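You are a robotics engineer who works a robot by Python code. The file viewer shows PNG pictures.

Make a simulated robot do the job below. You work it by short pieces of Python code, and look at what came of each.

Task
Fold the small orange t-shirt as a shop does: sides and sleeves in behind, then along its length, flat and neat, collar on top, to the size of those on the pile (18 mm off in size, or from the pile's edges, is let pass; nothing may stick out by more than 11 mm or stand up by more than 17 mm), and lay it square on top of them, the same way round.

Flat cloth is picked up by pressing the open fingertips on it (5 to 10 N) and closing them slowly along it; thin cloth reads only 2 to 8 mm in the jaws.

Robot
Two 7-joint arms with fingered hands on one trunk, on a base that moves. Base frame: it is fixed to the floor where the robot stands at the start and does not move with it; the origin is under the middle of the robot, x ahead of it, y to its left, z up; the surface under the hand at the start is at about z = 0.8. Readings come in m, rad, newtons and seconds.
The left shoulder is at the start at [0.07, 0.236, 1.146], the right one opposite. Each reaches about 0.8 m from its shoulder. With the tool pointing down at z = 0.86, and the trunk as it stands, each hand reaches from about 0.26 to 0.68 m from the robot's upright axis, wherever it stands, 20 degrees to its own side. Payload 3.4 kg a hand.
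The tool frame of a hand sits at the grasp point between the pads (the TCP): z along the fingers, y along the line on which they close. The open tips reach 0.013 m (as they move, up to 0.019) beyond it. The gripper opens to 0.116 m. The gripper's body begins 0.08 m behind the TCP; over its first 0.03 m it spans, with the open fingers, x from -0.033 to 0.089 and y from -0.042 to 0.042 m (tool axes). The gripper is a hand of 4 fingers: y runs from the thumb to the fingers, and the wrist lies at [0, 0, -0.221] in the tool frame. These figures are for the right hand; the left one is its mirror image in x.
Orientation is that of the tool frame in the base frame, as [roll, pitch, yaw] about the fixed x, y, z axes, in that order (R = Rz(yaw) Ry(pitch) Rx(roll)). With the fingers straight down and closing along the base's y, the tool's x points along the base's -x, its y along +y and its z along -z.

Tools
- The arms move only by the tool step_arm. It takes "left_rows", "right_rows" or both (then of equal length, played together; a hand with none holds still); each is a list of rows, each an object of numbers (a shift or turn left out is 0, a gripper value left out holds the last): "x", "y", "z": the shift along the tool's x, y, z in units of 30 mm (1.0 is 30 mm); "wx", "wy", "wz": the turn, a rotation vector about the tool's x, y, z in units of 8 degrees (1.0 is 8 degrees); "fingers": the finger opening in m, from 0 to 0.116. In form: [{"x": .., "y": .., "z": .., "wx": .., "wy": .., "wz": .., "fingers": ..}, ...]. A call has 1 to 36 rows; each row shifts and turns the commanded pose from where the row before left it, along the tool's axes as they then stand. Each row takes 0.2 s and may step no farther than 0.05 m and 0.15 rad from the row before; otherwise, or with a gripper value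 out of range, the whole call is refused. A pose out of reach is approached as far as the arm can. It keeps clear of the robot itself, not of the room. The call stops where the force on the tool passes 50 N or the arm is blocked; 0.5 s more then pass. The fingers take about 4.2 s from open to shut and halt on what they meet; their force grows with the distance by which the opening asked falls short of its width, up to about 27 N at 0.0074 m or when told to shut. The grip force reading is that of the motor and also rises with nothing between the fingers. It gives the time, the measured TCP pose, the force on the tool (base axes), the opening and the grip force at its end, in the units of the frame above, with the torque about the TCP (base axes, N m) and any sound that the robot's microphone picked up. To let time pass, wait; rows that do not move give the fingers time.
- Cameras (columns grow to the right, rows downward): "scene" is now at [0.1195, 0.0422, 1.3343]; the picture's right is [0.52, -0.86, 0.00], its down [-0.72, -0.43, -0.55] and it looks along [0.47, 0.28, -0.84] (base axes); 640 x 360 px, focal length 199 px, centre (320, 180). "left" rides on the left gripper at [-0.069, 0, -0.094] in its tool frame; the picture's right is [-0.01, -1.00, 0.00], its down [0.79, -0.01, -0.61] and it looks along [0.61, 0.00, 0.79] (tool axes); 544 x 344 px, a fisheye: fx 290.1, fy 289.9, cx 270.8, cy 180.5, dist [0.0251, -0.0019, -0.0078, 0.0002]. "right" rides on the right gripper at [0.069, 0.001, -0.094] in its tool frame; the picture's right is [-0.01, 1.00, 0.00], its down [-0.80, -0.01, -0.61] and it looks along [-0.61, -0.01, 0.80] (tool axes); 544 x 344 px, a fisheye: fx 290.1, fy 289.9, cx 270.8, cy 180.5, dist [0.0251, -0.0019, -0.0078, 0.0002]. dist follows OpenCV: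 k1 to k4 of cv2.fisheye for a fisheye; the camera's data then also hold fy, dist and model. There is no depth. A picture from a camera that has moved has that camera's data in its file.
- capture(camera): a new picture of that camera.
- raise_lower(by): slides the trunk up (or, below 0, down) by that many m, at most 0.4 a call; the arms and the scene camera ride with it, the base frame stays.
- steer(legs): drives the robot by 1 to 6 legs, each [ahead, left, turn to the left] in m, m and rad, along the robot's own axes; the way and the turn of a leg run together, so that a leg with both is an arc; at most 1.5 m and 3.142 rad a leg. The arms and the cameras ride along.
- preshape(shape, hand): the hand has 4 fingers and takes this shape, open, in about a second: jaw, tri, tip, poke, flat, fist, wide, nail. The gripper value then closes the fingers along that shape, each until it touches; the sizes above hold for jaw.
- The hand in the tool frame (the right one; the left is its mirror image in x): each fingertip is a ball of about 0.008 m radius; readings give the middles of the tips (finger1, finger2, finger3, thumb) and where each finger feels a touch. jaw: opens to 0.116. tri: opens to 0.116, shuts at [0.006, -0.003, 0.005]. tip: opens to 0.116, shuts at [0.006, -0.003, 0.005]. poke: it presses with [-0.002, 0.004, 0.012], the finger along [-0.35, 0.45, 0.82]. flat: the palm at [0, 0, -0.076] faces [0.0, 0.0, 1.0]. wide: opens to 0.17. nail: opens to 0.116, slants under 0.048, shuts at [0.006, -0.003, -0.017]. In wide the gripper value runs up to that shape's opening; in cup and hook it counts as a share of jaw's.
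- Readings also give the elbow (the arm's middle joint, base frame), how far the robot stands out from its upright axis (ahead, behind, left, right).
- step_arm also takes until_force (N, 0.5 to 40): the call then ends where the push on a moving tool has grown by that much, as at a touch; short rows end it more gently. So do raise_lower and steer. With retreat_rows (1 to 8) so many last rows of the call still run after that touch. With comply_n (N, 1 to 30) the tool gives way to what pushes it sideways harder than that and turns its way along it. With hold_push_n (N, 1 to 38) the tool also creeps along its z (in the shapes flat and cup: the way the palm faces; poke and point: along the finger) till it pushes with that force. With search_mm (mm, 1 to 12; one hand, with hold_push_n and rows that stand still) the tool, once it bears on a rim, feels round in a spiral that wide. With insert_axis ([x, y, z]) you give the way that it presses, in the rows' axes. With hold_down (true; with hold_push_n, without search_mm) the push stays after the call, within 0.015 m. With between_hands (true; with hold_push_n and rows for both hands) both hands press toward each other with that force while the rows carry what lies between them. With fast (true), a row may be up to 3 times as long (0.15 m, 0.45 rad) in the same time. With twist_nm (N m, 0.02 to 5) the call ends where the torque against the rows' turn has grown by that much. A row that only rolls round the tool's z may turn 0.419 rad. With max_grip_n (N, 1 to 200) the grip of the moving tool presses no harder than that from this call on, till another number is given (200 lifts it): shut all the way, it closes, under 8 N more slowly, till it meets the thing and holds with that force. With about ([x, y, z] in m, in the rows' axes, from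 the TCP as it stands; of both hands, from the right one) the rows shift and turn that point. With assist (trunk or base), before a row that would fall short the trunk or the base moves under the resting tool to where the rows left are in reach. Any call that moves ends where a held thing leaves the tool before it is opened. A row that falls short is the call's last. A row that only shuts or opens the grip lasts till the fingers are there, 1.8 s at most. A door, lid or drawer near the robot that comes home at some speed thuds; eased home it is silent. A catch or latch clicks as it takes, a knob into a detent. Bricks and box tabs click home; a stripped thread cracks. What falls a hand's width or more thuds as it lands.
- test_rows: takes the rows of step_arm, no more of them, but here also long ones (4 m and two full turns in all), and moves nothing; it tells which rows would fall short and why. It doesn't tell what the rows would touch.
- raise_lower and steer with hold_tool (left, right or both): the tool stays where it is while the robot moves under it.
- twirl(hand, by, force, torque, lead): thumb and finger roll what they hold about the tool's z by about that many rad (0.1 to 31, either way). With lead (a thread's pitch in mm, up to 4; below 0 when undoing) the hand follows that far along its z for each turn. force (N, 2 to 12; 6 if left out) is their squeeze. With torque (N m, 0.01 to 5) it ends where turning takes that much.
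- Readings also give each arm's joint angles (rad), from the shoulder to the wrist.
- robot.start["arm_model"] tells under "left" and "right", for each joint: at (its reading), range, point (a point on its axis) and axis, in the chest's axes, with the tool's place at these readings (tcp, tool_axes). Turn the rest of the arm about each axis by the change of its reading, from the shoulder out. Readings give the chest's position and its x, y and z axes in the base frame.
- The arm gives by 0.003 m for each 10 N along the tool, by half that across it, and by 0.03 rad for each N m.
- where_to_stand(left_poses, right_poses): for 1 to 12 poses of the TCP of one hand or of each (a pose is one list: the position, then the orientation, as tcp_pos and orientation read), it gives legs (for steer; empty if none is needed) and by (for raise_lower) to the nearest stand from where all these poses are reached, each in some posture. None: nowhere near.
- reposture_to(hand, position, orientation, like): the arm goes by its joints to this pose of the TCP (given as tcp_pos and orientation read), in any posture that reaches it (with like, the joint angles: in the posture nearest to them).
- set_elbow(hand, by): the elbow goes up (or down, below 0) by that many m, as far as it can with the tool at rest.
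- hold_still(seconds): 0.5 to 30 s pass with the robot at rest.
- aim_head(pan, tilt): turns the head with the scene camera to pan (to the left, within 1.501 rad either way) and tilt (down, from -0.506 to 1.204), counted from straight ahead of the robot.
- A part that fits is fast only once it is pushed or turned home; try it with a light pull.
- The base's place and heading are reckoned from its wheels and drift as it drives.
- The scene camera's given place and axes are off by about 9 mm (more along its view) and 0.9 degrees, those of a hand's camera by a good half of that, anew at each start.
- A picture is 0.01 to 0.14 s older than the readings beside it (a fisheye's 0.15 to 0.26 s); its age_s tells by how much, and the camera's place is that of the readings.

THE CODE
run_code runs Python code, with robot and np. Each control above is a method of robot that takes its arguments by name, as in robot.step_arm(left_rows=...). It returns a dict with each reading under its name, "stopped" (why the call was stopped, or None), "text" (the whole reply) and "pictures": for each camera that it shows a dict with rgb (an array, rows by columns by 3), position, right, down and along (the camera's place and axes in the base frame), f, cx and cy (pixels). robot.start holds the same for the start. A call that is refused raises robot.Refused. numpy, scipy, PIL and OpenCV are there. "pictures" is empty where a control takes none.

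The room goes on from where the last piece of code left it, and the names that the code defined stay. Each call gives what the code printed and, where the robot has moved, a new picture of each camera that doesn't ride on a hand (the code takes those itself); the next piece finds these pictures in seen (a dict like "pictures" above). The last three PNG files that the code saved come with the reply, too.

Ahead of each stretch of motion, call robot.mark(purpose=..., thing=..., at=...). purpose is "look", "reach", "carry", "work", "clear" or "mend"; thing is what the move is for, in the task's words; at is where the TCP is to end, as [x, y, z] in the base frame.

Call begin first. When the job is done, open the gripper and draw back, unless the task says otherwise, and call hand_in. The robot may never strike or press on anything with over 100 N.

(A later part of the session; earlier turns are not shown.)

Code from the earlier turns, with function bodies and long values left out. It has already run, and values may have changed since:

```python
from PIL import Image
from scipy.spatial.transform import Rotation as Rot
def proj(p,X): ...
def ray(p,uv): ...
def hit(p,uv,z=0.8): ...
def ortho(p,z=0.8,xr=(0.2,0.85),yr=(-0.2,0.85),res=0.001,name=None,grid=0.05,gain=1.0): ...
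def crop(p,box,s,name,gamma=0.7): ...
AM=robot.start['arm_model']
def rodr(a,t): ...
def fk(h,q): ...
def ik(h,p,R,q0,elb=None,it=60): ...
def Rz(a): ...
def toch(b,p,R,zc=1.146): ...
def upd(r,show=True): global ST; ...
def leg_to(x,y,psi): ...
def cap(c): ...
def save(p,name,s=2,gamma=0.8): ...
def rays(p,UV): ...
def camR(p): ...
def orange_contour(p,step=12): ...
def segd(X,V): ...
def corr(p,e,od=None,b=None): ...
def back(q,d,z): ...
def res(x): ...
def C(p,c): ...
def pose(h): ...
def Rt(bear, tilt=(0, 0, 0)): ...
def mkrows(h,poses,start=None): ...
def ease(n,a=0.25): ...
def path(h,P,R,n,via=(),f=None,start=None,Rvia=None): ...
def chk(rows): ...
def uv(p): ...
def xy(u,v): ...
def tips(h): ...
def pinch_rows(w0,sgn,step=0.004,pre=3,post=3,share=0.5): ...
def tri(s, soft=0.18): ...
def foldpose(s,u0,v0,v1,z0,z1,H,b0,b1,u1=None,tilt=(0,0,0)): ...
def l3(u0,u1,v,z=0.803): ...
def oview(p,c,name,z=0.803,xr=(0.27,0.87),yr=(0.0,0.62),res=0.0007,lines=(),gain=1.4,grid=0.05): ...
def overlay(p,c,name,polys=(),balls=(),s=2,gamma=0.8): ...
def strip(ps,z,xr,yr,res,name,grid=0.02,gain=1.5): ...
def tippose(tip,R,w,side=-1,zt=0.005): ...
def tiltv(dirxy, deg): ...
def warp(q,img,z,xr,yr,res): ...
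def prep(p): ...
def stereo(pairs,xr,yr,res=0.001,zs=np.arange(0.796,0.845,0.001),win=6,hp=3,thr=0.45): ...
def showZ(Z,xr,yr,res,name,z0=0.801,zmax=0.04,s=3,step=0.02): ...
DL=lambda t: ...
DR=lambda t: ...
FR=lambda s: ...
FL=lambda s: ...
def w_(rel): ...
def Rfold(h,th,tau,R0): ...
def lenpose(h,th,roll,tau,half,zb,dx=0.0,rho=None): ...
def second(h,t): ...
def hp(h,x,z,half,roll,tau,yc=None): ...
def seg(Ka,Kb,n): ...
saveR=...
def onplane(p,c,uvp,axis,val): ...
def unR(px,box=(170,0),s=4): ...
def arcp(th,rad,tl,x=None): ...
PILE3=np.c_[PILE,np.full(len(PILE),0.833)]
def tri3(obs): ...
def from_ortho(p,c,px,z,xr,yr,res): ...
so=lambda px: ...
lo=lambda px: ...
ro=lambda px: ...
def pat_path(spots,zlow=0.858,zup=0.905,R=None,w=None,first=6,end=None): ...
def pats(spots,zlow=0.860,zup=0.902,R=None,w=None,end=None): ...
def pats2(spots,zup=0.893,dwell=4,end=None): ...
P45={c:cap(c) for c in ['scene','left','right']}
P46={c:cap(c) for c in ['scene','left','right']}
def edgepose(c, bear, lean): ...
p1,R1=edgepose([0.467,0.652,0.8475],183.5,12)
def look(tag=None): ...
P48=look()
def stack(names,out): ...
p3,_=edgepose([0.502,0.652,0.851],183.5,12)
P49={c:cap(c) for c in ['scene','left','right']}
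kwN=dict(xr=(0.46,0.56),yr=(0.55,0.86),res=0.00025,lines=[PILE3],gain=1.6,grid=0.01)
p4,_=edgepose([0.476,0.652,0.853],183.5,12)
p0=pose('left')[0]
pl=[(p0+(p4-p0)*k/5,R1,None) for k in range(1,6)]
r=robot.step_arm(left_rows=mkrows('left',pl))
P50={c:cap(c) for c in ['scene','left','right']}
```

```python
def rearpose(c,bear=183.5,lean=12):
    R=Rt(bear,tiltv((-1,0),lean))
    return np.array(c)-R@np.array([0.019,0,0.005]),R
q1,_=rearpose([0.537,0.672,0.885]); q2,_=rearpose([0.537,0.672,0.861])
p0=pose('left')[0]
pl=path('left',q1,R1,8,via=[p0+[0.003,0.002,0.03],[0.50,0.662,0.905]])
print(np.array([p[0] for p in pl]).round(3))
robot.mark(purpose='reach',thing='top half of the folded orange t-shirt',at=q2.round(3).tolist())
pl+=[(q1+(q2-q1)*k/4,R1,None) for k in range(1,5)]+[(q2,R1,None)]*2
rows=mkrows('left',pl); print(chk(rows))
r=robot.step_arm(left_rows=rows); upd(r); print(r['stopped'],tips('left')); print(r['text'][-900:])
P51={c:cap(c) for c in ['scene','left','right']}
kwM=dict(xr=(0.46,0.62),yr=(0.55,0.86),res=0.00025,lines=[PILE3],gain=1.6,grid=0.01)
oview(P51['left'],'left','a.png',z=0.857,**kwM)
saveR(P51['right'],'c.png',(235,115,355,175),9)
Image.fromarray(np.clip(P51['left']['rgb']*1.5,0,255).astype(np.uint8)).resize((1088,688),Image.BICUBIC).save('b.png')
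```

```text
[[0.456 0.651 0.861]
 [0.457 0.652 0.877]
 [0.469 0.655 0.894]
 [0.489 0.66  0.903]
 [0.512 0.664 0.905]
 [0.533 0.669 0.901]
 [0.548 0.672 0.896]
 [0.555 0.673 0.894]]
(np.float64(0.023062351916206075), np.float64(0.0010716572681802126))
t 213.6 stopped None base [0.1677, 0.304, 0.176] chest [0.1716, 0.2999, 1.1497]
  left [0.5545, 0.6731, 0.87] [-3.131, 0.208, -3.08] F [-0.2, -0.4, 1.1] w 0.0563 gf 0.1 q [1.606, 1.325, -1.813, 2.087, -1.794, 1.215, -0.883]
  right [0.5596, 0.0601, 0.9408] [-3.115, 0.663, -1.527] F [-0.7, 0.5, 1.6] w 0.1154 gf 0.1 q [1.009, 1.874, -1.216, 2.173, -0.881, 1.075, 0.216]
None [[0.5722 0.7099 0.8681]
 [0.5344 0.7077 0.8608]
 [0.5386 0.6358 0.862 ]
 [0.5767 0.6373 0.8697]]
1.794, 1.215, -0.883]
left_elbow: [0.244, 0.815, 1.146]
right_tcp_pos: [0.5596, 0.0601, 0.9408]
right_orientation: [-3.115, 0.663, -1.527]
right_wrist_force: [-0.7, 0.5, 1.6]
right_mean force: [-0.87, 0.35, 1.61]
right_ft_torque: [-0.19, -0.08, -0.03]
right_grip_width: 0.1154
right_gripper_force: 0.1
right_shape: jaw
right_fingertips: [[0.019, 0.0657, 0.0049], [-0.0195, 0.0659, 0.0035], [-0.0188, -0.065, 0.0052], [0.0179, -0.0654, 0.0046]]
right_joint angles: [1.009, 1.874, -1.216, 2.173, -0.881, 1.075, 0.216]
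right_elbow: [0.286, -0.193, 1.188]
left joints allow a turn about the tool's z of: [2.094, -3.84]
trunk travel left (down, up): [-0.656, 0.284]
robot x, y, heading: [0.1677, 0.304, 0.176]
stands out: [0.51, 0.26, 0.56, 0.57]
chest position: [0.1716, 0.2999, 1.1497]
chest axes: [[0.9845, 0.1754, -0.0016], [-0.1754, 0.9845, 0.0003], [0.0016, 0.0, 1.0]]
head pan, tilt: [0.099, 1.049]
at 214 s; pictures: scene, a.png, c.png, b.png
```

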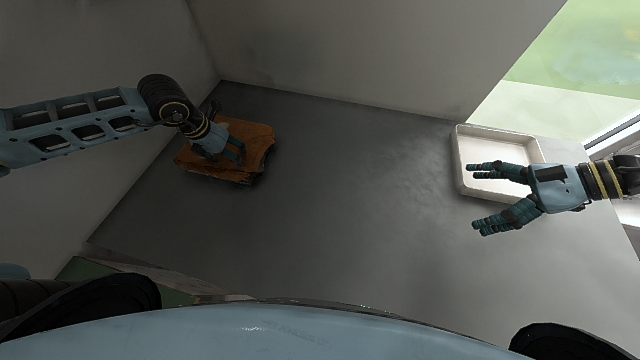

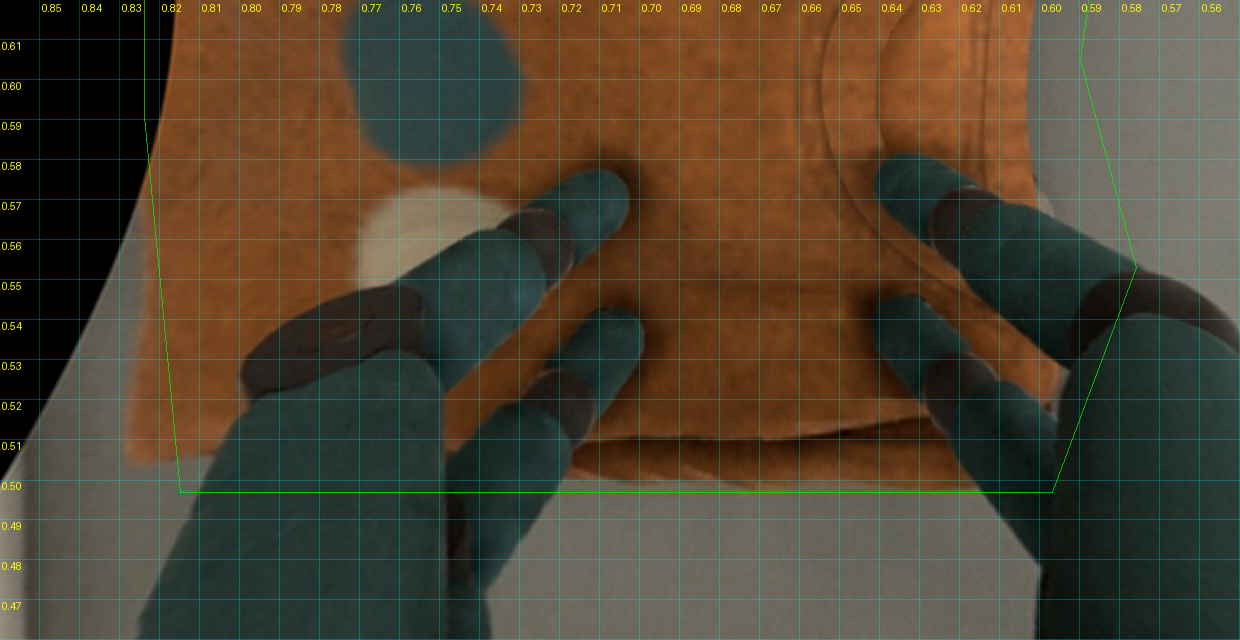

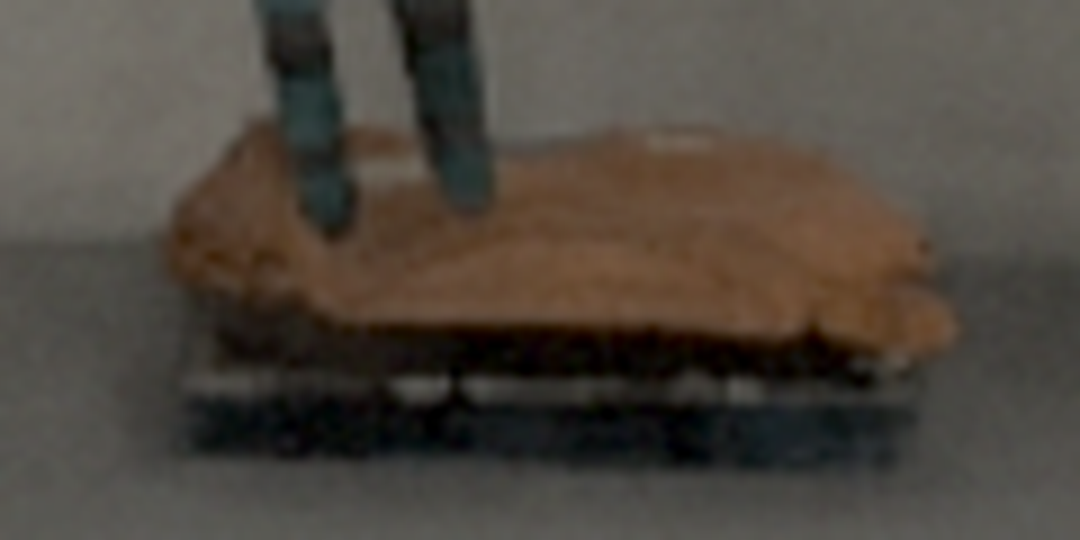

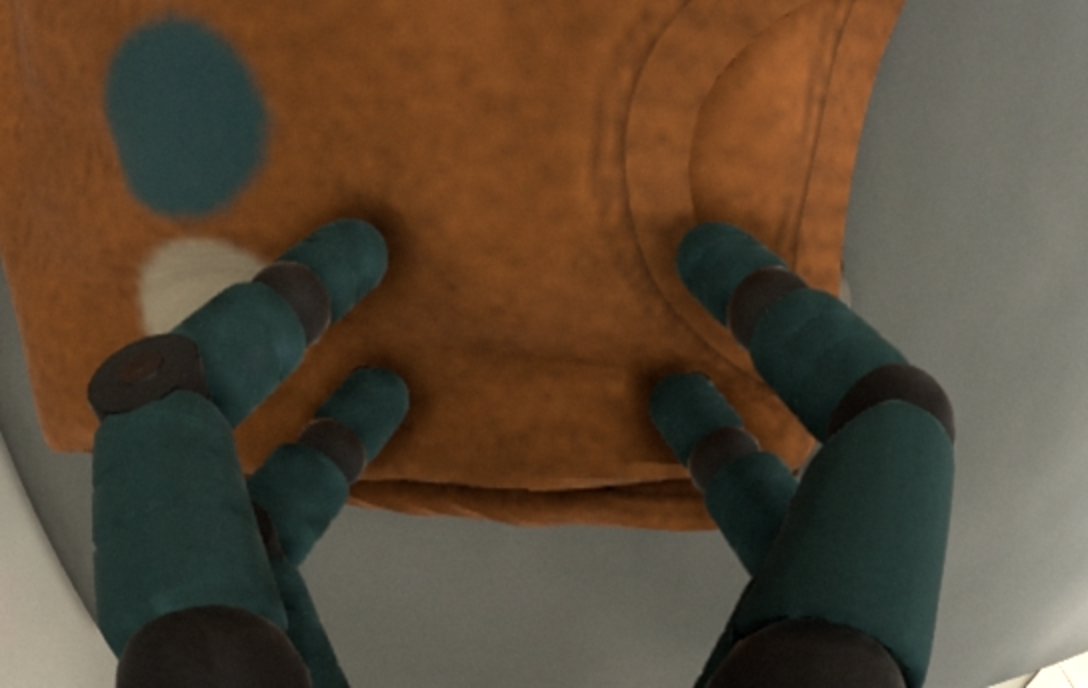

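```python
p0=pose('left')[0]
pl=[(p0+[-0.001,0,-0.002],R1,None)]+[(p0+[-0.001-0.0025*k,0,-0.002],R1,None) for k in range(1,5)]
robot.mark(purpose='work',thing='top half of the folded orange t-shirt',at=pl[-1][0].round(3).tolist())
r=robot.step_arm(left_rows=mkrows('left',pl)); upd(r); print(r['stopped'],tips('left'))
P52={c:cap(c) for c in ['scene','left','right']}
kwM=dict(xr=(0.48,0.61),yr=(0.55,0.86),res=0.00025,lines=[PILE3],gain=1.6,grid=0.01)
def cmp(Pa,Pb,z=0.857):
    oview(Pa['left'],'left','t1.png',z=z,**kwM); oview(Pb['left'],'left','t2.png',z=z,**kwM)
    saveR(Pa['right'],'t3.png',(235,115,355,175),9); saveR(Pb['right'],'t4.png',(235,115,355,175),9)
    k=dict(xr=(0.46,0.73),yr=(0.55,0.86),res=0.0005,lines=[PILE3],gain=2.2,grid=0.02)
    oview(Pa['scene'],'scene','t5.png',z=0.855,**k); oview(Pb['scene'],'scene','t6.png',z=0.855,**k)
    stack(['t1.png','t2.png'],'a.png'); stack(['t5.png','t6.png'],'b.png'); stack(['t3.png','t4.png'],'c.png')
cmp(P51,P52)
```

```text
t 215.1 stopped None base [0.1677, 0.304, 0.176] chest [0.1716, 0.2998, 1.1497]
  left [0.5437, 0.673, 0.8678] [-3.131, 0.209, -3.082] F [1.0, -0.2, 1.4] w 0.0563 gf 0.1 q [1.597, 1.361, -1.815, 2.128, -1.812, 1.211, -0.876]
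  right [0.5596, 0.0601, 0.9408] [-3.117, 0.663, -1.527] F [-1.0, 0.3, 1.5] w 0.1154 gf 0.1 q [1.009, 1.874, -1.216, 2.173, -0.88, 1.075, 0.216]
None [[0.5615 0.7098 0.8659]
 [0.5237 0.7076 0.8586]
 [0.5278 0.6357 0.8597]
 [0.5659 0.6371 0.8675]]
at 215 s; pictures: scene, a.png, b.png, c.png
```

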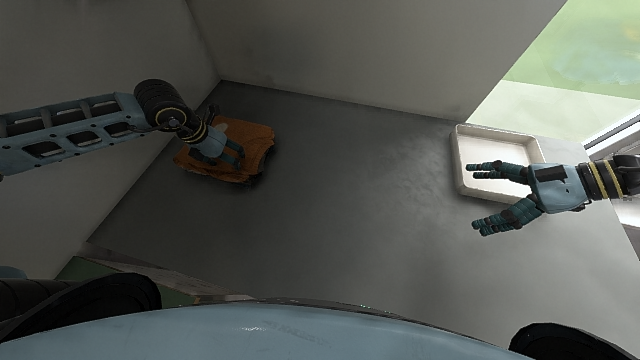

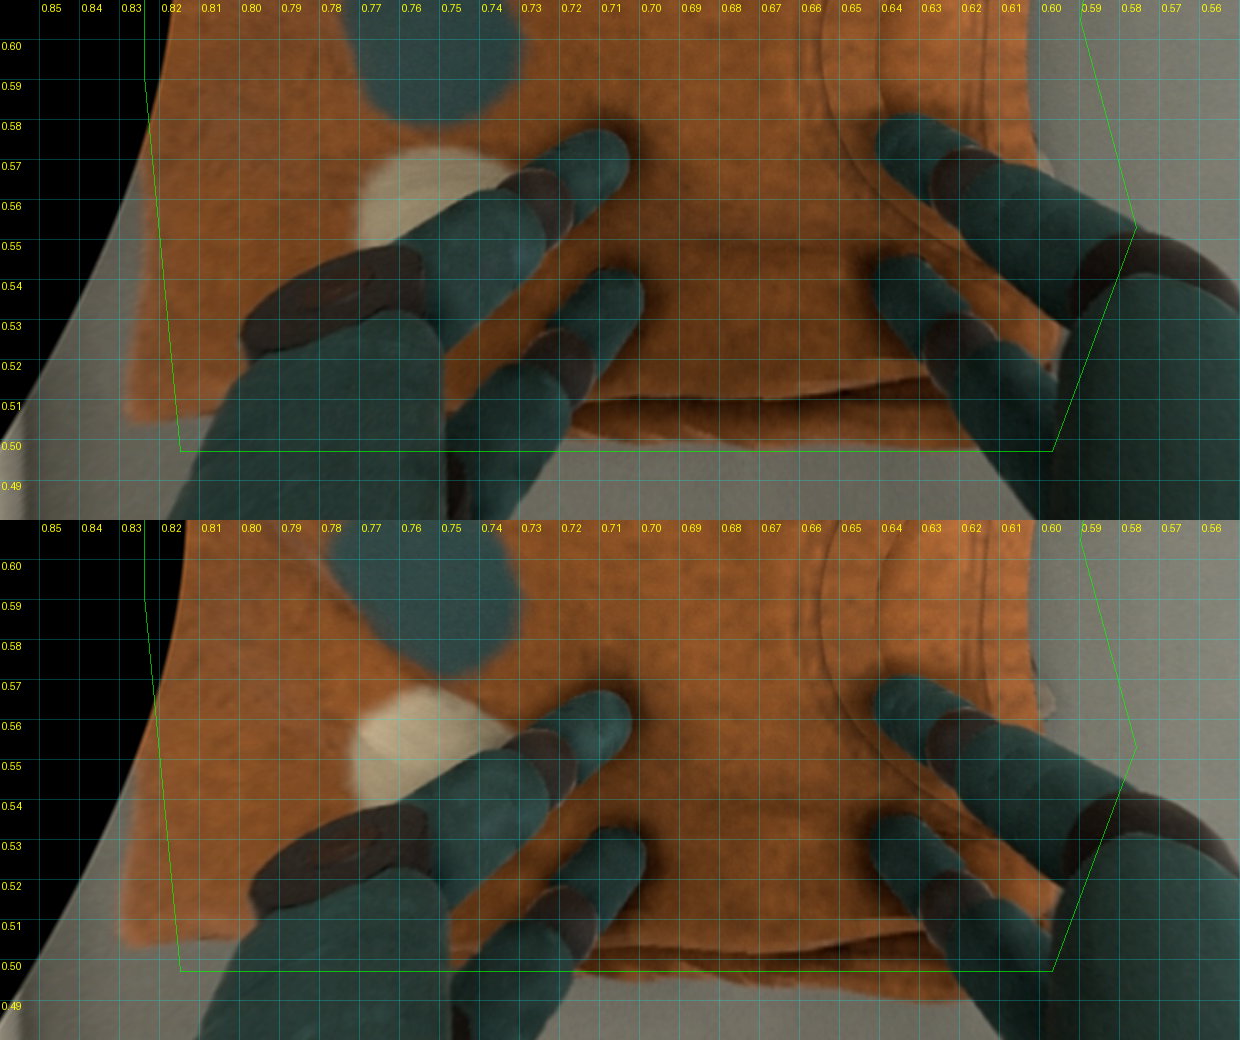

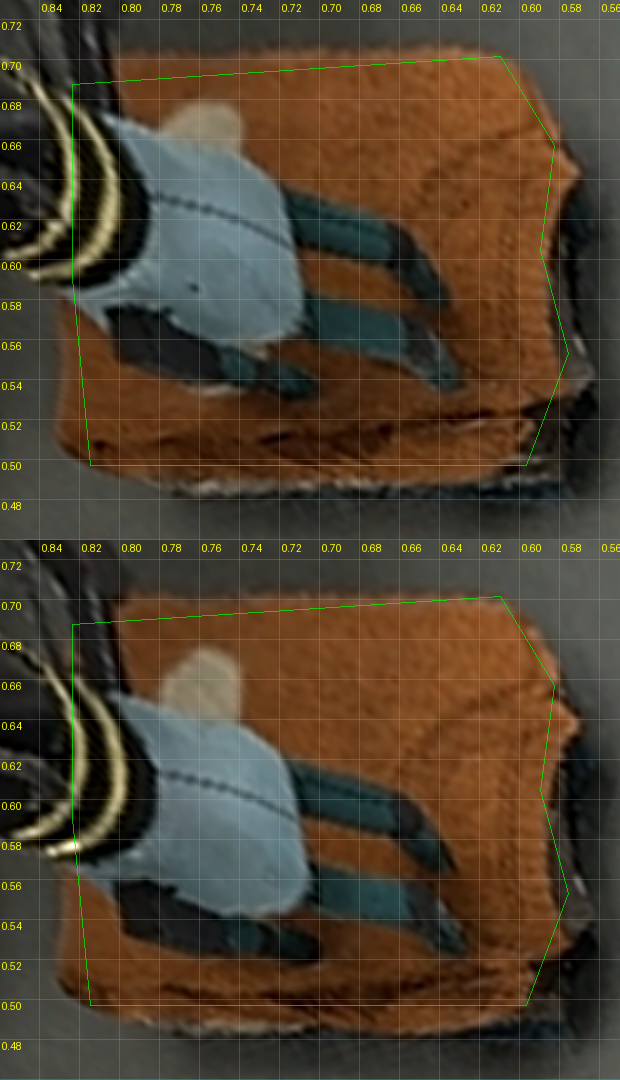

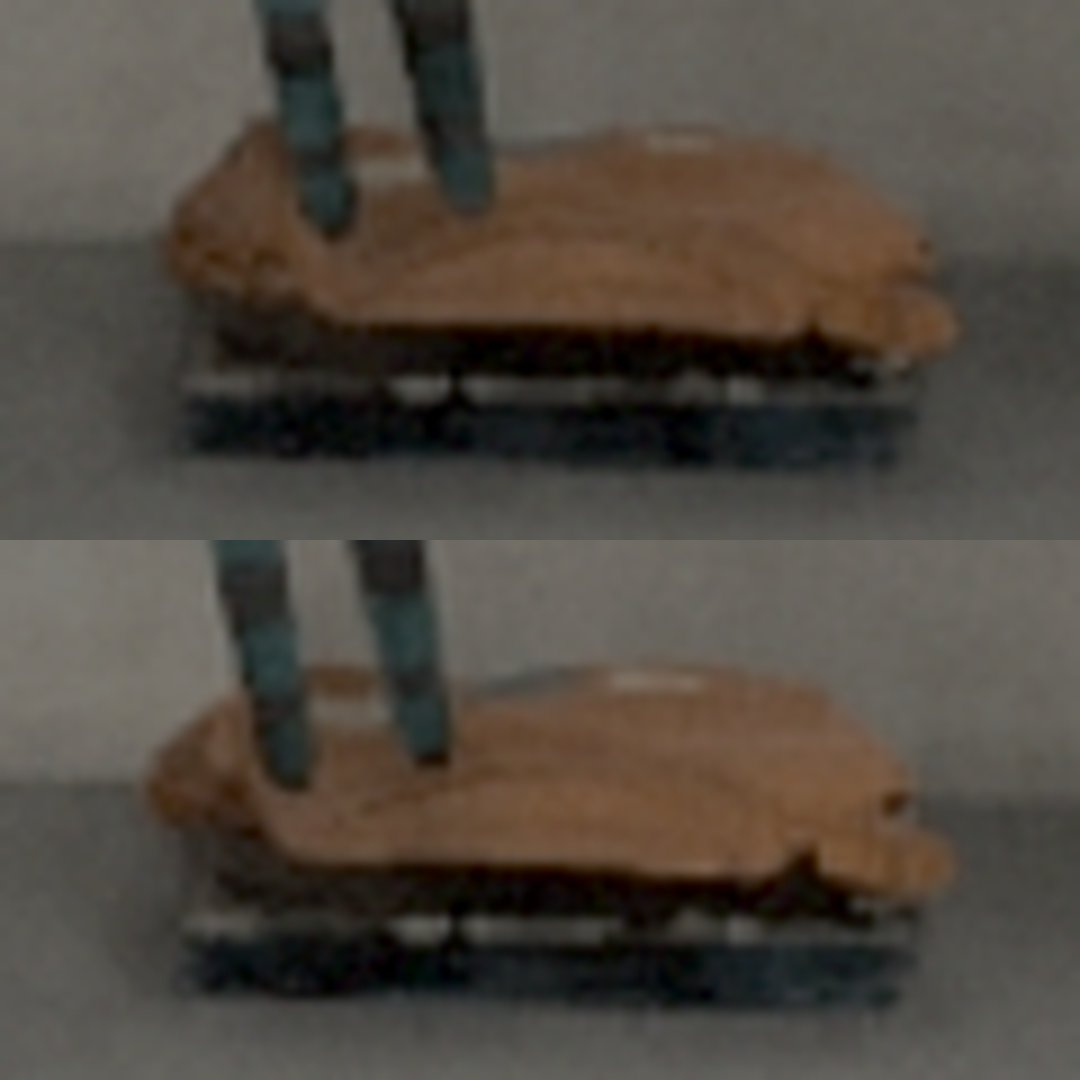

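```python
q=C(P52['left'],'left'); p,R=pose('left')
for nm,px,xp in [('+y tip',(355,253),-0.019),('+y dist',(293,298),-0.019),('+y mid',(145,372),-0.019),('-y tip',(712,255),-0.019),('-y dist',(768,303),-0.019),('-y mid',(897,400),-0.019),
                 ('r -y tip',(685,403),0.019),('r -y dist',(724,452),0.019),('r +y tip',(375,397),0.019),('r +y dist',(330,447),0.019)]:
    d=R.T@ray(q,np.array(px)/2); o=R.T@(q['position']-p); t=(xp-o[0])/d[0]; print(nm,(o+t*d).round(4))
```

```text
+y tip [-0.019   0.0328  0.0074]
+y dist [-0.019   0.0397 -0.0095]
+y mid [-0.019   0.0594 -0.0311]
-y tip [-0.019  -0.0377  0.0075]
-y dist [-0.019  -0.0438 -0.01  ]
-y mid [-0.019  -0.0571 -0.0358]
r -y tip [ 0.019  -0.0377  0.0067]
r -y dist [ 0.019  -0.0436 -0.0092]
r +y tip [0.019  0.0351 0.0076]
r +y dist [ 0.019   0.0415 -0.0092]
at 215 s; pictures: none, as the robot has not moved
```

```python
def tuckpose(tip,bear=92,lean=52,w=0.056,d=(-1,-0.035)):
    R=Rt(bear,tiltv(d,lean)); return tippose(tip,R,w),R
p0,R0=pose('left')
for bear,side in ((92,-1),(272,1)):
  for lean in (52,45):
    R=Rt(bear,tiltv((-1,-0.035),lean))
    a=tippose([0.480,0.645,0.875],R,0.056,side); b=tippose([0.497,0.645,0.85],R,0.056,side); c=tippose([0.527,0.646,0.85],R,0.056,side)
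    pl=[(p0+[0,0,0.015],R0,None),(p0+[0,0,0.035],R0,None)]+path('left',a,R,20,via=[[0.52,0.66,0.93]],start=(p0+[0,0,0.035],R0))+[(b,R,None),(c,R,None)]
    t=robot.test_rows(left_rows=mkrows('left',pl))['text']
    print(bear,lean,a.round(3),(a-0.221*R[:,2]).round(3),t[:520],'\n')
    o=lambda P:[*map(float,P),*map(float,Rot.from_matrix(R).as_euler('xyz'))]
    print(robot.where_to_stand(left_poses=[o(a),o(b),o(c)])['text'][:300],'\n')
```

```text
92 52 [0.498 0.646 0.906] [0.324 0.64  1.043] left hand would fall short: row 12, 13, 14, 15, 16, 17, 18, 19, 20 (row 12: joint 4 at its end (1 is at the shoulder); short by 0.004 m and 0.07 rad; another posture of the arm reaches the last pose; with assist the robot looks for a place from which the rows are in reach)
left fingertips at the last pose, as now bent (base frame): [[0.572, 0.629, 0.907], [0.571, 0.667, 0.907], [0.526, 0.665, 0.851], [0.528, 0.627, 0.849]] 

legs: []
by: 0.1 

92 45 [0.502 0.646 0.904] [0.346 0.64  1.06 ] left hand would fall short: row 13, 14, 15, 16, 17, 18, 19 (row 13: joint 4 at its end (1 is at the shoulder); short by 0.004 m and 0.052 rad; another posture of the arm reaches the last pose; with assist the robot looks for a place from which the rows are in reach)
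left fingertips at the last pose, as now bent (base frame): [[0.579, 0.629, 0.901], [0.578, 0.667, 0.901], [0.526, 0.665, 0.851], [0.527, 0.627, 0.85]] 

legs: []
by: 0.1 

272 52 [0.498 0.646 0.906] [0.324 0.64  1.043] left hand would fall short: row 15, 16, 17, 18, 19 (row 15: joint 4 at its end (1 is at the shoulder); short by 0.006 m and 0.105 rad; another posture of the arm reaches the last pose; with assist the robot looks for a place from which the rows are in reach)
left fingertips at the last pose, as now bent (base frame): [[0.527, 0.665, 0.85], [0.528, 0.627, 0.85], [0.572, 0.629, 0.908], [0.572, 0.667, 0.908]] 

legs: []
by: 0.1 

272 45 [0.502 0.646 0.904] [0.346 0.64  1.06 ] left hand would fall short: row 16, 17, 18, 19 (row 16: joint 4 at its end (1 is at the shoulder); short by 0.005 m and 0.087 rad; another posture of the arm reaches the last pose; with assist the robot looks for a place from which the rows are in reach)
left fingertips at the last pose, as now bent (base frame): [[0.526, 0.665, 0.85], [0.528, 0.627, 0.85], [0.578, 0.629, 0.902], [0.578, 0.667, 0.901]] 

legs: []
by: 0.1
at 215 s; pictures: scene
```

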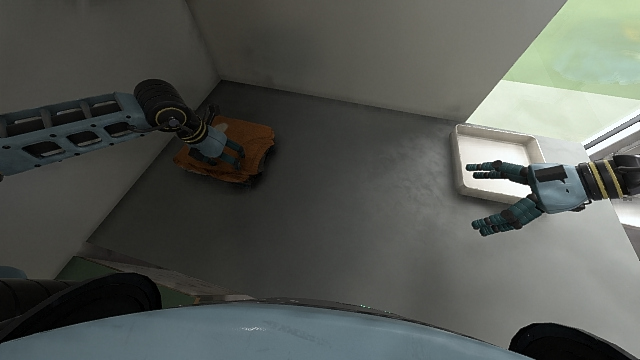

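```python
im=P52['scene']['rgb'].astype(float)
Image.fromarray(np.clip(255*(im/255)**0.6,0,255).astype(np.uint8)[120:360,0:340]).resize((1190,840),Image.BICUBIC).save('a.png')
im=P50['left']['rgb'].astype(float)
Image.fromarray(np.clip(255*(P46['left']['rgb']/255)**0.7,0,255).astype(np.uint8)).resize((1088,688),Image.BICUBIC).save('b.png')
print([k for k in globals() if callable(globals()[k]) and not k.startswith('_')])
print(robot.start['arm_model']['left'])
```

```text
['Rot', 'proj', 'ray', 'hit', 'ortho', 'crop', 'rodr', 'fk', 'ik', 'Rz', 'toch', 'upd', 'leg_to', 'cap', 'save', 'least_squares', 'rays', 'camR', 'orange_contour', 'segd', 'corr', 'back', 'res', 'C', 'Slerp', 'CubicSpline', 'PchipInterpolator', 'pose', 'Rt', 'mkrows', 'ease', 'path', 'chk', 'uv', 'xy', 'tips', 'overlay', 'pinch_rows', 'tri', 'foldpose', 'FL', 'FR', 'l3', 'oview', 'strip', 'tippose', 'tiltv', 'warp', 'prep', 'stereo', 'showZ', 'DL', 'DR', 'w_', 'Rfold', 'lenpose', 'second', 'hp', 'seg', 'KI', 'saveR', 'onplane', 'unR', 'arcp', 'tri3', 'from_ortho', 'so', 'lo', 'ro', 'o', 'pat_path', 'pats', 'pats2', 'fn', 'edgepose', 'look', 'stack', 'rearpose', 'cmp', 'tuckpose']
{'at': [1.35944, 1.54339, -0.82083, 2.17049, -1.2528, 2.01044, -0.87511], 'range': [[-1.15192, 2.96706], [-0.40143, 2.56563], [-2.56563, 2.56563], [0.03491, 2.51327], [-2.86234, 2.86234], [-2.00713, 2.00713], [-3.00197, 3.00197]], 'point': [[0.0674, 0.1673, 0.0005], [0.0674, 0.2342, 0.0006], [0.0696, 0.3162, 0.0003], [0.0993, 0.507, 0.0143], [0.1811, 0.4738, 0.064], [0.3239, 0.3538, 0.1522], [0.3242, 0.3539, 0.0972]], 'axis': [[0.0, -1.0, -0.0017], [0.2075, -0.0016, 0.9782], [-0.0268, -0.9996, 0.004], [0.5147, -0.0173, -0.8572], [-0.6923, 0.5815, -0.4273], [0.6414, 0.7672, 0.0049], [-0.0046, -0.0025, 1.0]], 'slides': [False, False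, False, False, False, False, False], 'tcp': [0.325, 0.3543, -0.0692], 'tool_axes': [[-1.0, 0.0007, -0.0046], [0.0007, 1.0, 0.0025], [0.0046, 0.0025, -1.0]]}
at 215 s; pictures: a.png, b.png
```

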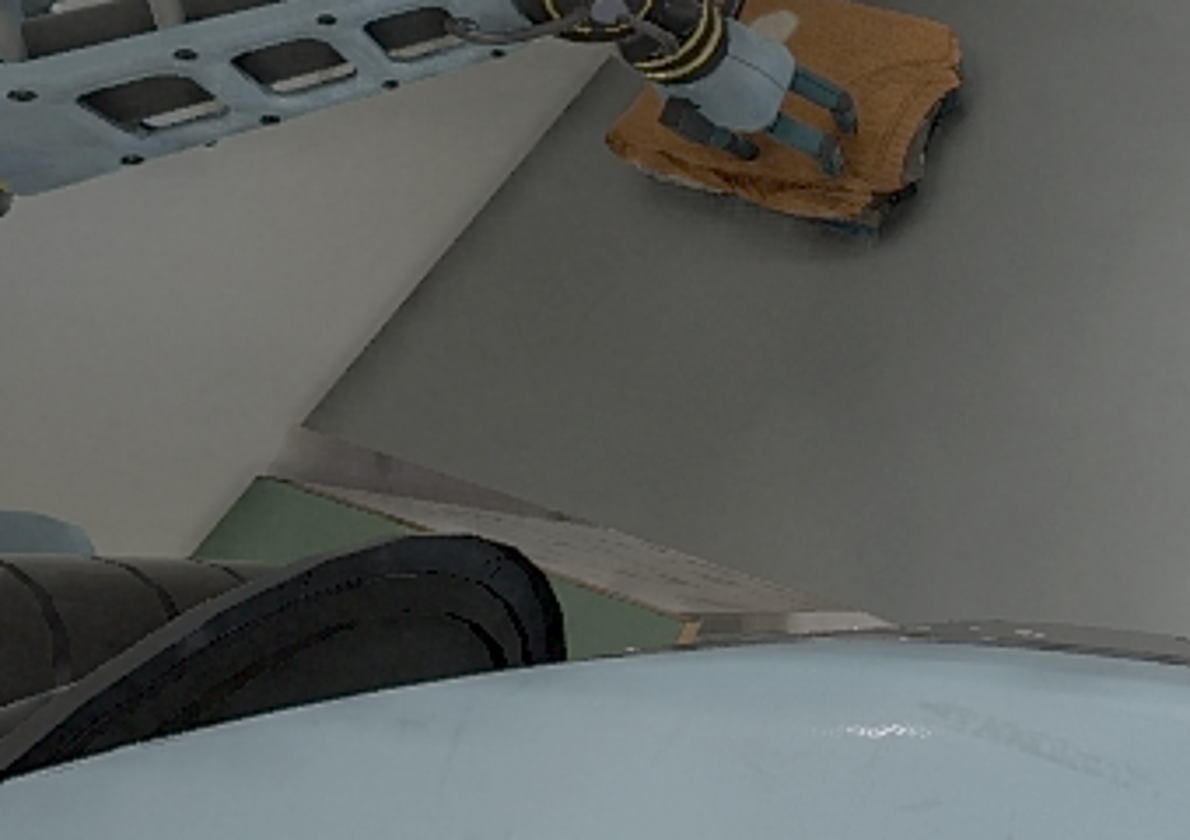

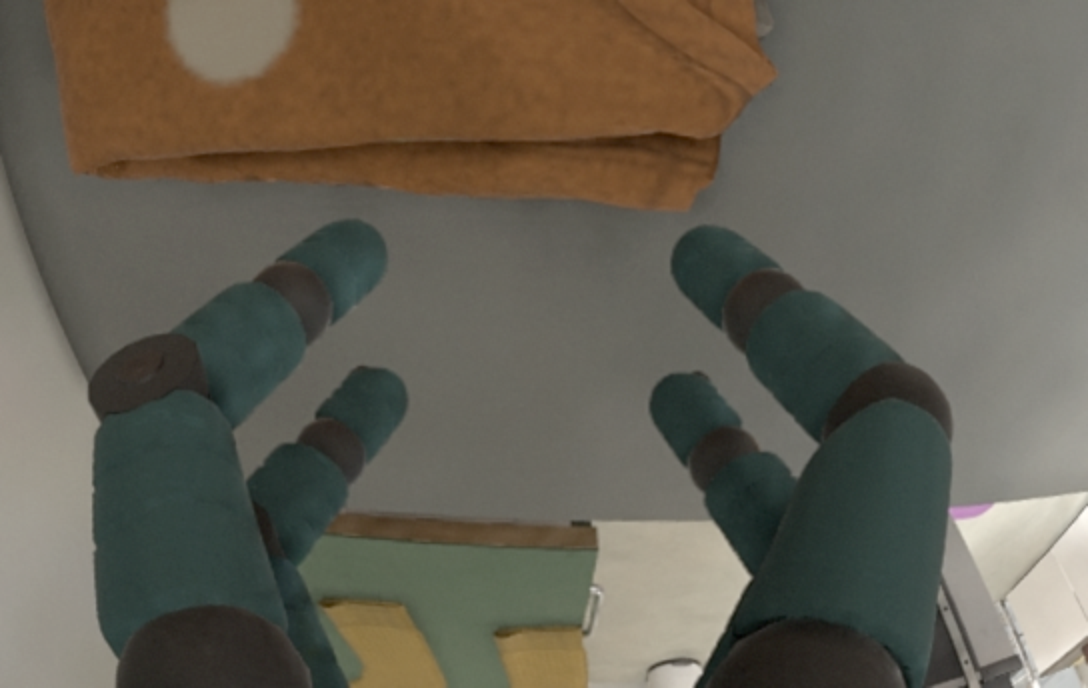

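```python
q=C(P52['scene'],'scene'); d=ray(q,np.array([74.9,256.3])); print('cab corner',(q['position']+d*(0.94-q['position'][1])/d[1]).round(3))
print(tri3([(P52['scene'],'scene',np.array([699/3.5,120+618/3.5])),(P46['left'],'left',np.array([598/2,528/2]))]))
```

```text
cab corner [0.21  0.94  0.798]
(array([0.2149, 0.6005, 0.7802]), [np.float64(0.3), np.float64(0.3)])
at 215 s; pictures: none, as the robot has not moved
```

```python
b=[0.1677,0.304,0.176]; q0=[1.597,1.361,-1.815,2.128,-1.812,1.211,-0.876]
for dz in (0.10,0.13,0.16):
  for bear,side in ((92,-1),):
    R=Rt(bear,tiltv((-1,-0.035),52)); q=np.array(q0)
    a=tippose([0.480,0.645,0.875],R,0.056,side); bb=tippose([0.495,0.645,0.85],R,0.056,side); c=tippose([0.527,0.646,0.85],R,0.056,side)
    pl=path('left',a,R,16,start=(p0+[0,0,dz],R0))+[(bb,R,None),(c,R,None)]
    for k,(P,Q,_) in enumerate(pl):
        q,e=ik('left',*toch(b,P,Q,1.1497+dz),q)
        if k in (7,15,17):
            el=Rz(b[2])@fk('left',q)[2][3]+[b[0],b[1],1.1497+dz]; print(dz,k,q.round(2),round(e,4),el.round(2))
```

```text
0.1 7 [ 1.47  1.45 -2.    2.42 -2.59  1.07 -1.16] 0.0 [0.2  0.82 1.23]
0.1 15 [ 1.37  1.6  -2.32  2.48 -2.83  0.86 -1.44] 0.2378 [0.15 0.82 1.23]
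0.1 17 [ 0.75  1.42 -1.62  2.32 -2.83  0.82 -1.48] 0.2002 [0.19 0.82 1.2 ]
0.13 7 [ 1.44  1.43 -2.02  2.39 -2.64  1.05 -1.12] 0.0 [0.21 0.82 1.26]
0.13 15 [ 0.41  1.53 -1.42  2.48 -2.83  0.88 -1.41] 0.2587 [0.17 0.82 1.25]
0.13 17 [-0.56  0.45  0.01  2.13 -2.83  0.63 -2.97] 0.0182 [0.07 0.65 1.06]
0.16 7 [ 1.41  1.4  -2.04  2.35 -2.69  1.03 -1.08] 0.0 [0.21 0.82 1.29]
0.16 15 [-0.76  0.93 -0.12  2.29 -2.83  0.63 -2.16] 0.185 [0.06 0.74 1.17]
0.16 17 [-0.54  0.44 -0.03  2.03 -2.83  0.54 -2.97] 0.0269 [0.07 0.64 1.08]
at 215 s; pictures: none, as the robot has not moved
```

```python
lo_,hi_=np.array(AM['left']['range']).T
def trial(bx,dz,bear,side,lean=52,d=(-1,-0.035),elb=None):
    b=[0.1677+bx*np.cos(0.176),0.304+bx*np.sin(0.176),0.176]; sh=np.array([bx*np.cos(0.176),bx*np.sin(0.176),dz])
    R=Rt(bear,tiltv(d,lean)); q=np.array(q0)
    a=tippose([0.480,0.645,0.875],R,0.056,side); bb=tippose([0.495,0.645,0.85],R,0.056,side); c=tippose([0.527,0.646,0.85],R,0.056,side)
    pl=path('left',a,R,16,start=(p0+sh+[0,0,0.03],R0))+[(bb,R,None),(c,R,None)]; em=0; mg=9
    for k,(P,Q,_) in enumerate(pl):
        q,e=ik('left',*toch(b,P,Q,1.1497+dz),q); em=max(em,e); mg=min(mg,np.minimum(q-lo_,hi_-q).min())
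        if k==16: qq=q.copy(); el=Rz(b[2])@fk('left',q)[2][3]+[b[0],b[1],1.1497+dz]
    print(bx,dz,bear,qq.round(2),round(em,4),round(mg,2),el.round(2))
for bx,dz in ((0,0.12),(0,0.16),(0,0.2),(-0.1,0.05),(-0.15,0),(-0.2,0),(-0.15,0.08)):
    for bear,side in ((92,-1),(272,1)): trial(bx,dz,bear,side)
```

```text
0 0.12 92 [ 0.49  1.45 -1.49  2.39 -2.83  0.87 -1.42] 0.2539 0.03 [0.18 0.82 1.22]
0 0.12 272 [ 1.03  1.44 -2.05  2.41 -2.83  0.9   1.79] 0.2604 0.03 [0.19 0.82 1.23]
0 0.16 92 [-0.67  0.44  0.01  2.09 -2.83  0.49 -2.97] 0.2674 0.03 [0.04 0.64 1.1 ]
0 0.16 272 [-0.66  0.37  0.04  2.09 -2.83  0.5   0.02] 0.2679 0.03 [0.04 0.62 1.09]
0 0.2 92 [-0.61  0.42 -0.04  1.94 -2.83  0.38 -2.97] 0.2702 0.03 [0.06 0.63 1.13]
0 0.2 272 [-0.62  0.36 -0.01  1.94 -2.83  0.39 -0.01] 0.1204 0.03 [0.05 0.62 1.12]
-0.1 0.05 92 [ 0.23  1.29 -0.78  2.16 -2.83  0.71 -1.99] 0.047 0.03 [0.09 0.79 1.11]
-0.1 0.05 272 [ 0.2   1.28 -0.75  2.16 -2.83  0.71  1.14] 0.0465 0.03 [0.09 0.79 1.11]
-0.15 0 92 [ 1.53  1.29 -1.97  2.08 -2.77  0.66 -1.82] 0.0001 0.09 [0.1  0.79 1.14]
-0.15 0 272 [ 1.36  1.3  -1.78  2.08 -2.75  0.68  1.26] 0.0001 0.12 [0.1  0.79 1.12]
-0.2 0 92 [ 1.54  1.14 -1.95  1.87 -2.66  0.6  -1.87] 0.0001 0.21 [0.09 0.77 1.14]
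-0.2 0 272 [ 1.32  1.17 -1.7   1.87 -2.62  0.64  1.14] 0.0 0.24 [0.08 0.77 1.11]
-0.15 0.08 92 [ 0.25  1.04 -0.7   1.91 -2.83  0.67 -2.26] 0.0274 0.03 [0.06 0.75 1.09]
-0.15 0.08 272 [ 0.24  1.03 -0.69  1.91 -2.83  0.67  0.87] 0.0193 0.03 [0.06 0.75 1.08]
at 215 s; pictures: none, as the robot has not moved
```

```python
q=C(P46['left'],'left')
for nm,px in [('white',(675,672)),('handle',(595,610)),('magenta',(965,510)),('base?',(960,600))]:
    d=ray(q,np.array(px)/2); print(nm,[(q['position']+d*(z-q['position'][2])/d[2]).round(2).tolist() for z in (0,0.15,0.3,0.6)])
Image.fromarray(np.clip(P46['left']['rgb'][230:344,250:544],0,255).astype(np.uint8)).resize((1176,456),Image.BICUBIC).save('a.png')
oview(P46['left'],'left','b.png',z=0.0,xr=(-1.3,0.2),yr=(-0.6,0.9),res=0.002,gain=1.0,grid=0.1)
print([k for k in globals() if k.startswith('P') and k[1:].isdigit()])
```

```text
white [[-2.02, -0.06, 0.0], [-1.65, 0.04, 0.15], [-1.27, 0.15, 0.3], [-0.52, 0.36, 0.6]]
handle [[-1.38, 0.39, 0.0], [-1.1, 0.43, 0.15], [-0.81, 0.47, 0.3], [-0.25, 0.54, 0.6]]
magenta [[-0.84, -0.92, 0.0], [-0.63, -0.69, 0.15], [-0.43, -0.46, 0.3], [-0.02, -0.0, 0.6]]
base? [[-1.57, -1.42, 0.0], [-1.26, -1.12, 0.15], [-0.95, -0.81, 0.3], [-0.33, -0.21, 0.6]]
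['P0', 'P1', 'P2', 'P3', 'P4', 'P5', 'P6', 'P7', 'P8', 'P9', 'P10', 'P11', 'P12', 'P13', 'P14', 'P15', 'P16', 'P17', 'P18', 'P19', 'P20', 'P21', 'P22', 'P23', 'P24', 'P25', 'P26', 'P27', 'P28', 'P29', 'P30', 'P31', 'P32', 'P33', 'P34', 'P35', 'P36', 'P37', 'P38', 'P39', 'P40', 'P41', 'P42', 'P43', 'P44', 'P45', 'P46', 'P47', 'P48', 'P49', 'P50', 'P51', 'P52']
at 215 s; pictures: a.png, b.png
```

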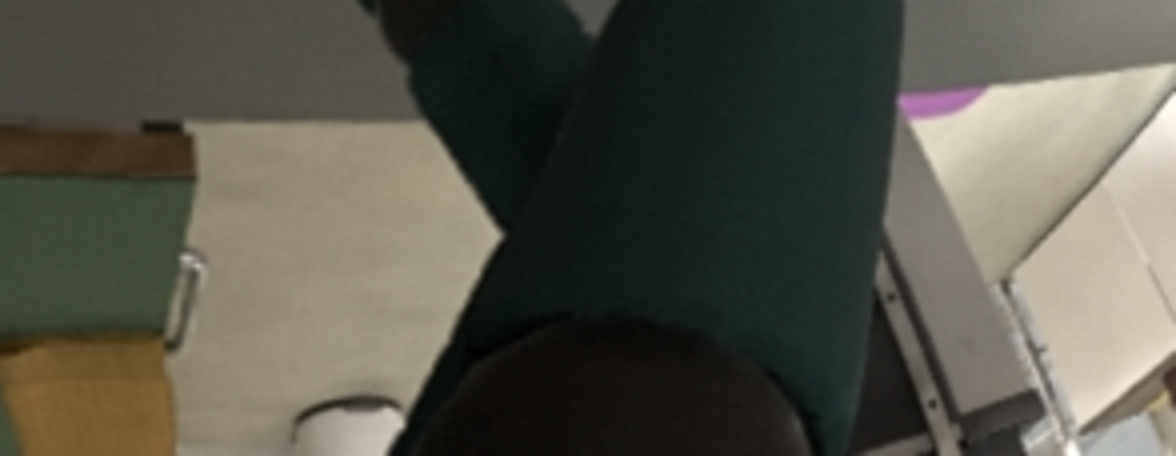

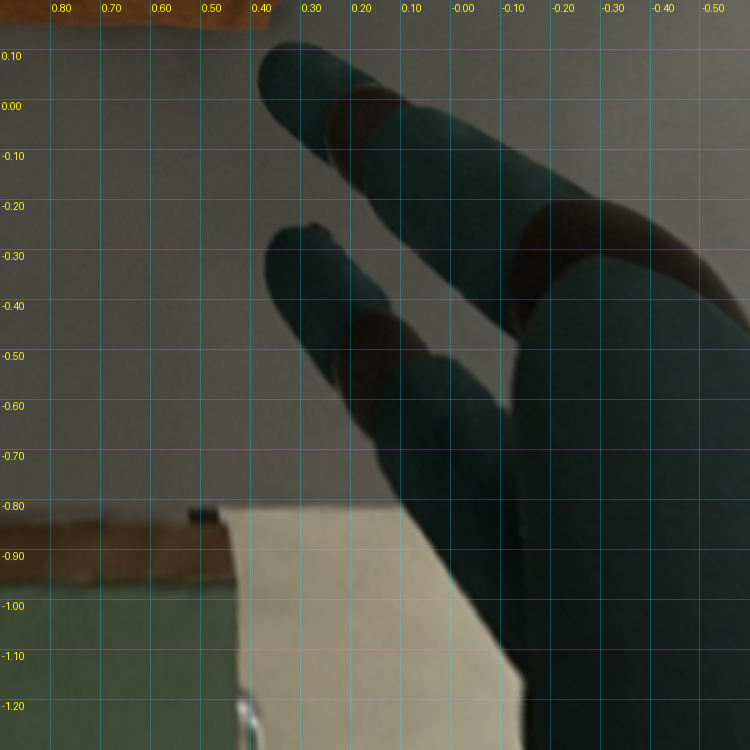

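```python
p0,R0=pose('left')
pl=[(p0+[0,0,0.008],R0,None),(p0+[0,0,0.02],R0,None)]+path('left',[0.505,0.655,0.935],R0,4,via=[p0+[-0.008,-0.003,0.045]],start=(p0+[0,0,0.02],R0))
robot.mark(purpose='reach',thing='near edge of the folded orange t-shirt',at=[0.505,0.655,0.935])
r=robot.step_arm(left_rows=mkrows('left',pl)); upd(r)
P53={c:cap(c) for c in ['scene','left','right']}
r=robot.steer(legs=[[-0.2,0,0]],hold_tool='both'); upd(r); print(r['stopped'])
P54={c:cap(c) for c in ['scene','left','right']}
kwM=dict(xr=(0.47,0.60),yr=(0.55,0.86),res=0.00025,lines=[PILE3],gain=1.6,grid=0.01)
cmp(P53,P54,z=0.855)
```

```text
t 217.1 stopped None base [0.1677, 0.304, 0.176] chest [0.1714, 0.2999, 1.1497]
  left [0.5054, 0.6554, 0.9354] [-3.131, 0.209, -3.081] F [0.3, -0.2, 0.4] w 0.0562 gf 0.1 q [1.695, 1.485, -1.688, 2.327, -1.691, 1.403, -0.834]
  right [0.5597, 0.0602, 0.9407] [-3.117, 0.663, -1.527] F [-0.8, 0.5, 1.7] w 0.1154 gf 0.1 q [1.009, 1.873, -1.215, 2.171, -0.881, 1.075, 0.218]
t 221.8 stopped None base [-0.027, 0.2619, 0.178] chest [-0.0214, 0.265, 1.1495]
  left [0.5065, 0.656, 0.935] [-3.131, 0.208, -3.079] F [-0.3, 0.1, 0.4] w 0.0562 gf 0.2 q [1.653, 0.871, -1.679, 1.403, -1.587, 1.339, -1.148]
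  right [0.5624, 0.0613, 0.9402] [-3.117, 0.661, -1.525] F [-1.4, 1.5, 1.3] w 0.1154 gf 0.1 q [1.152, 1.089, -1.072, 1.33, -1.162, 1.408, 0.297]
None
at 222 s; pictures: scene, a.png, b.png, c.png
```

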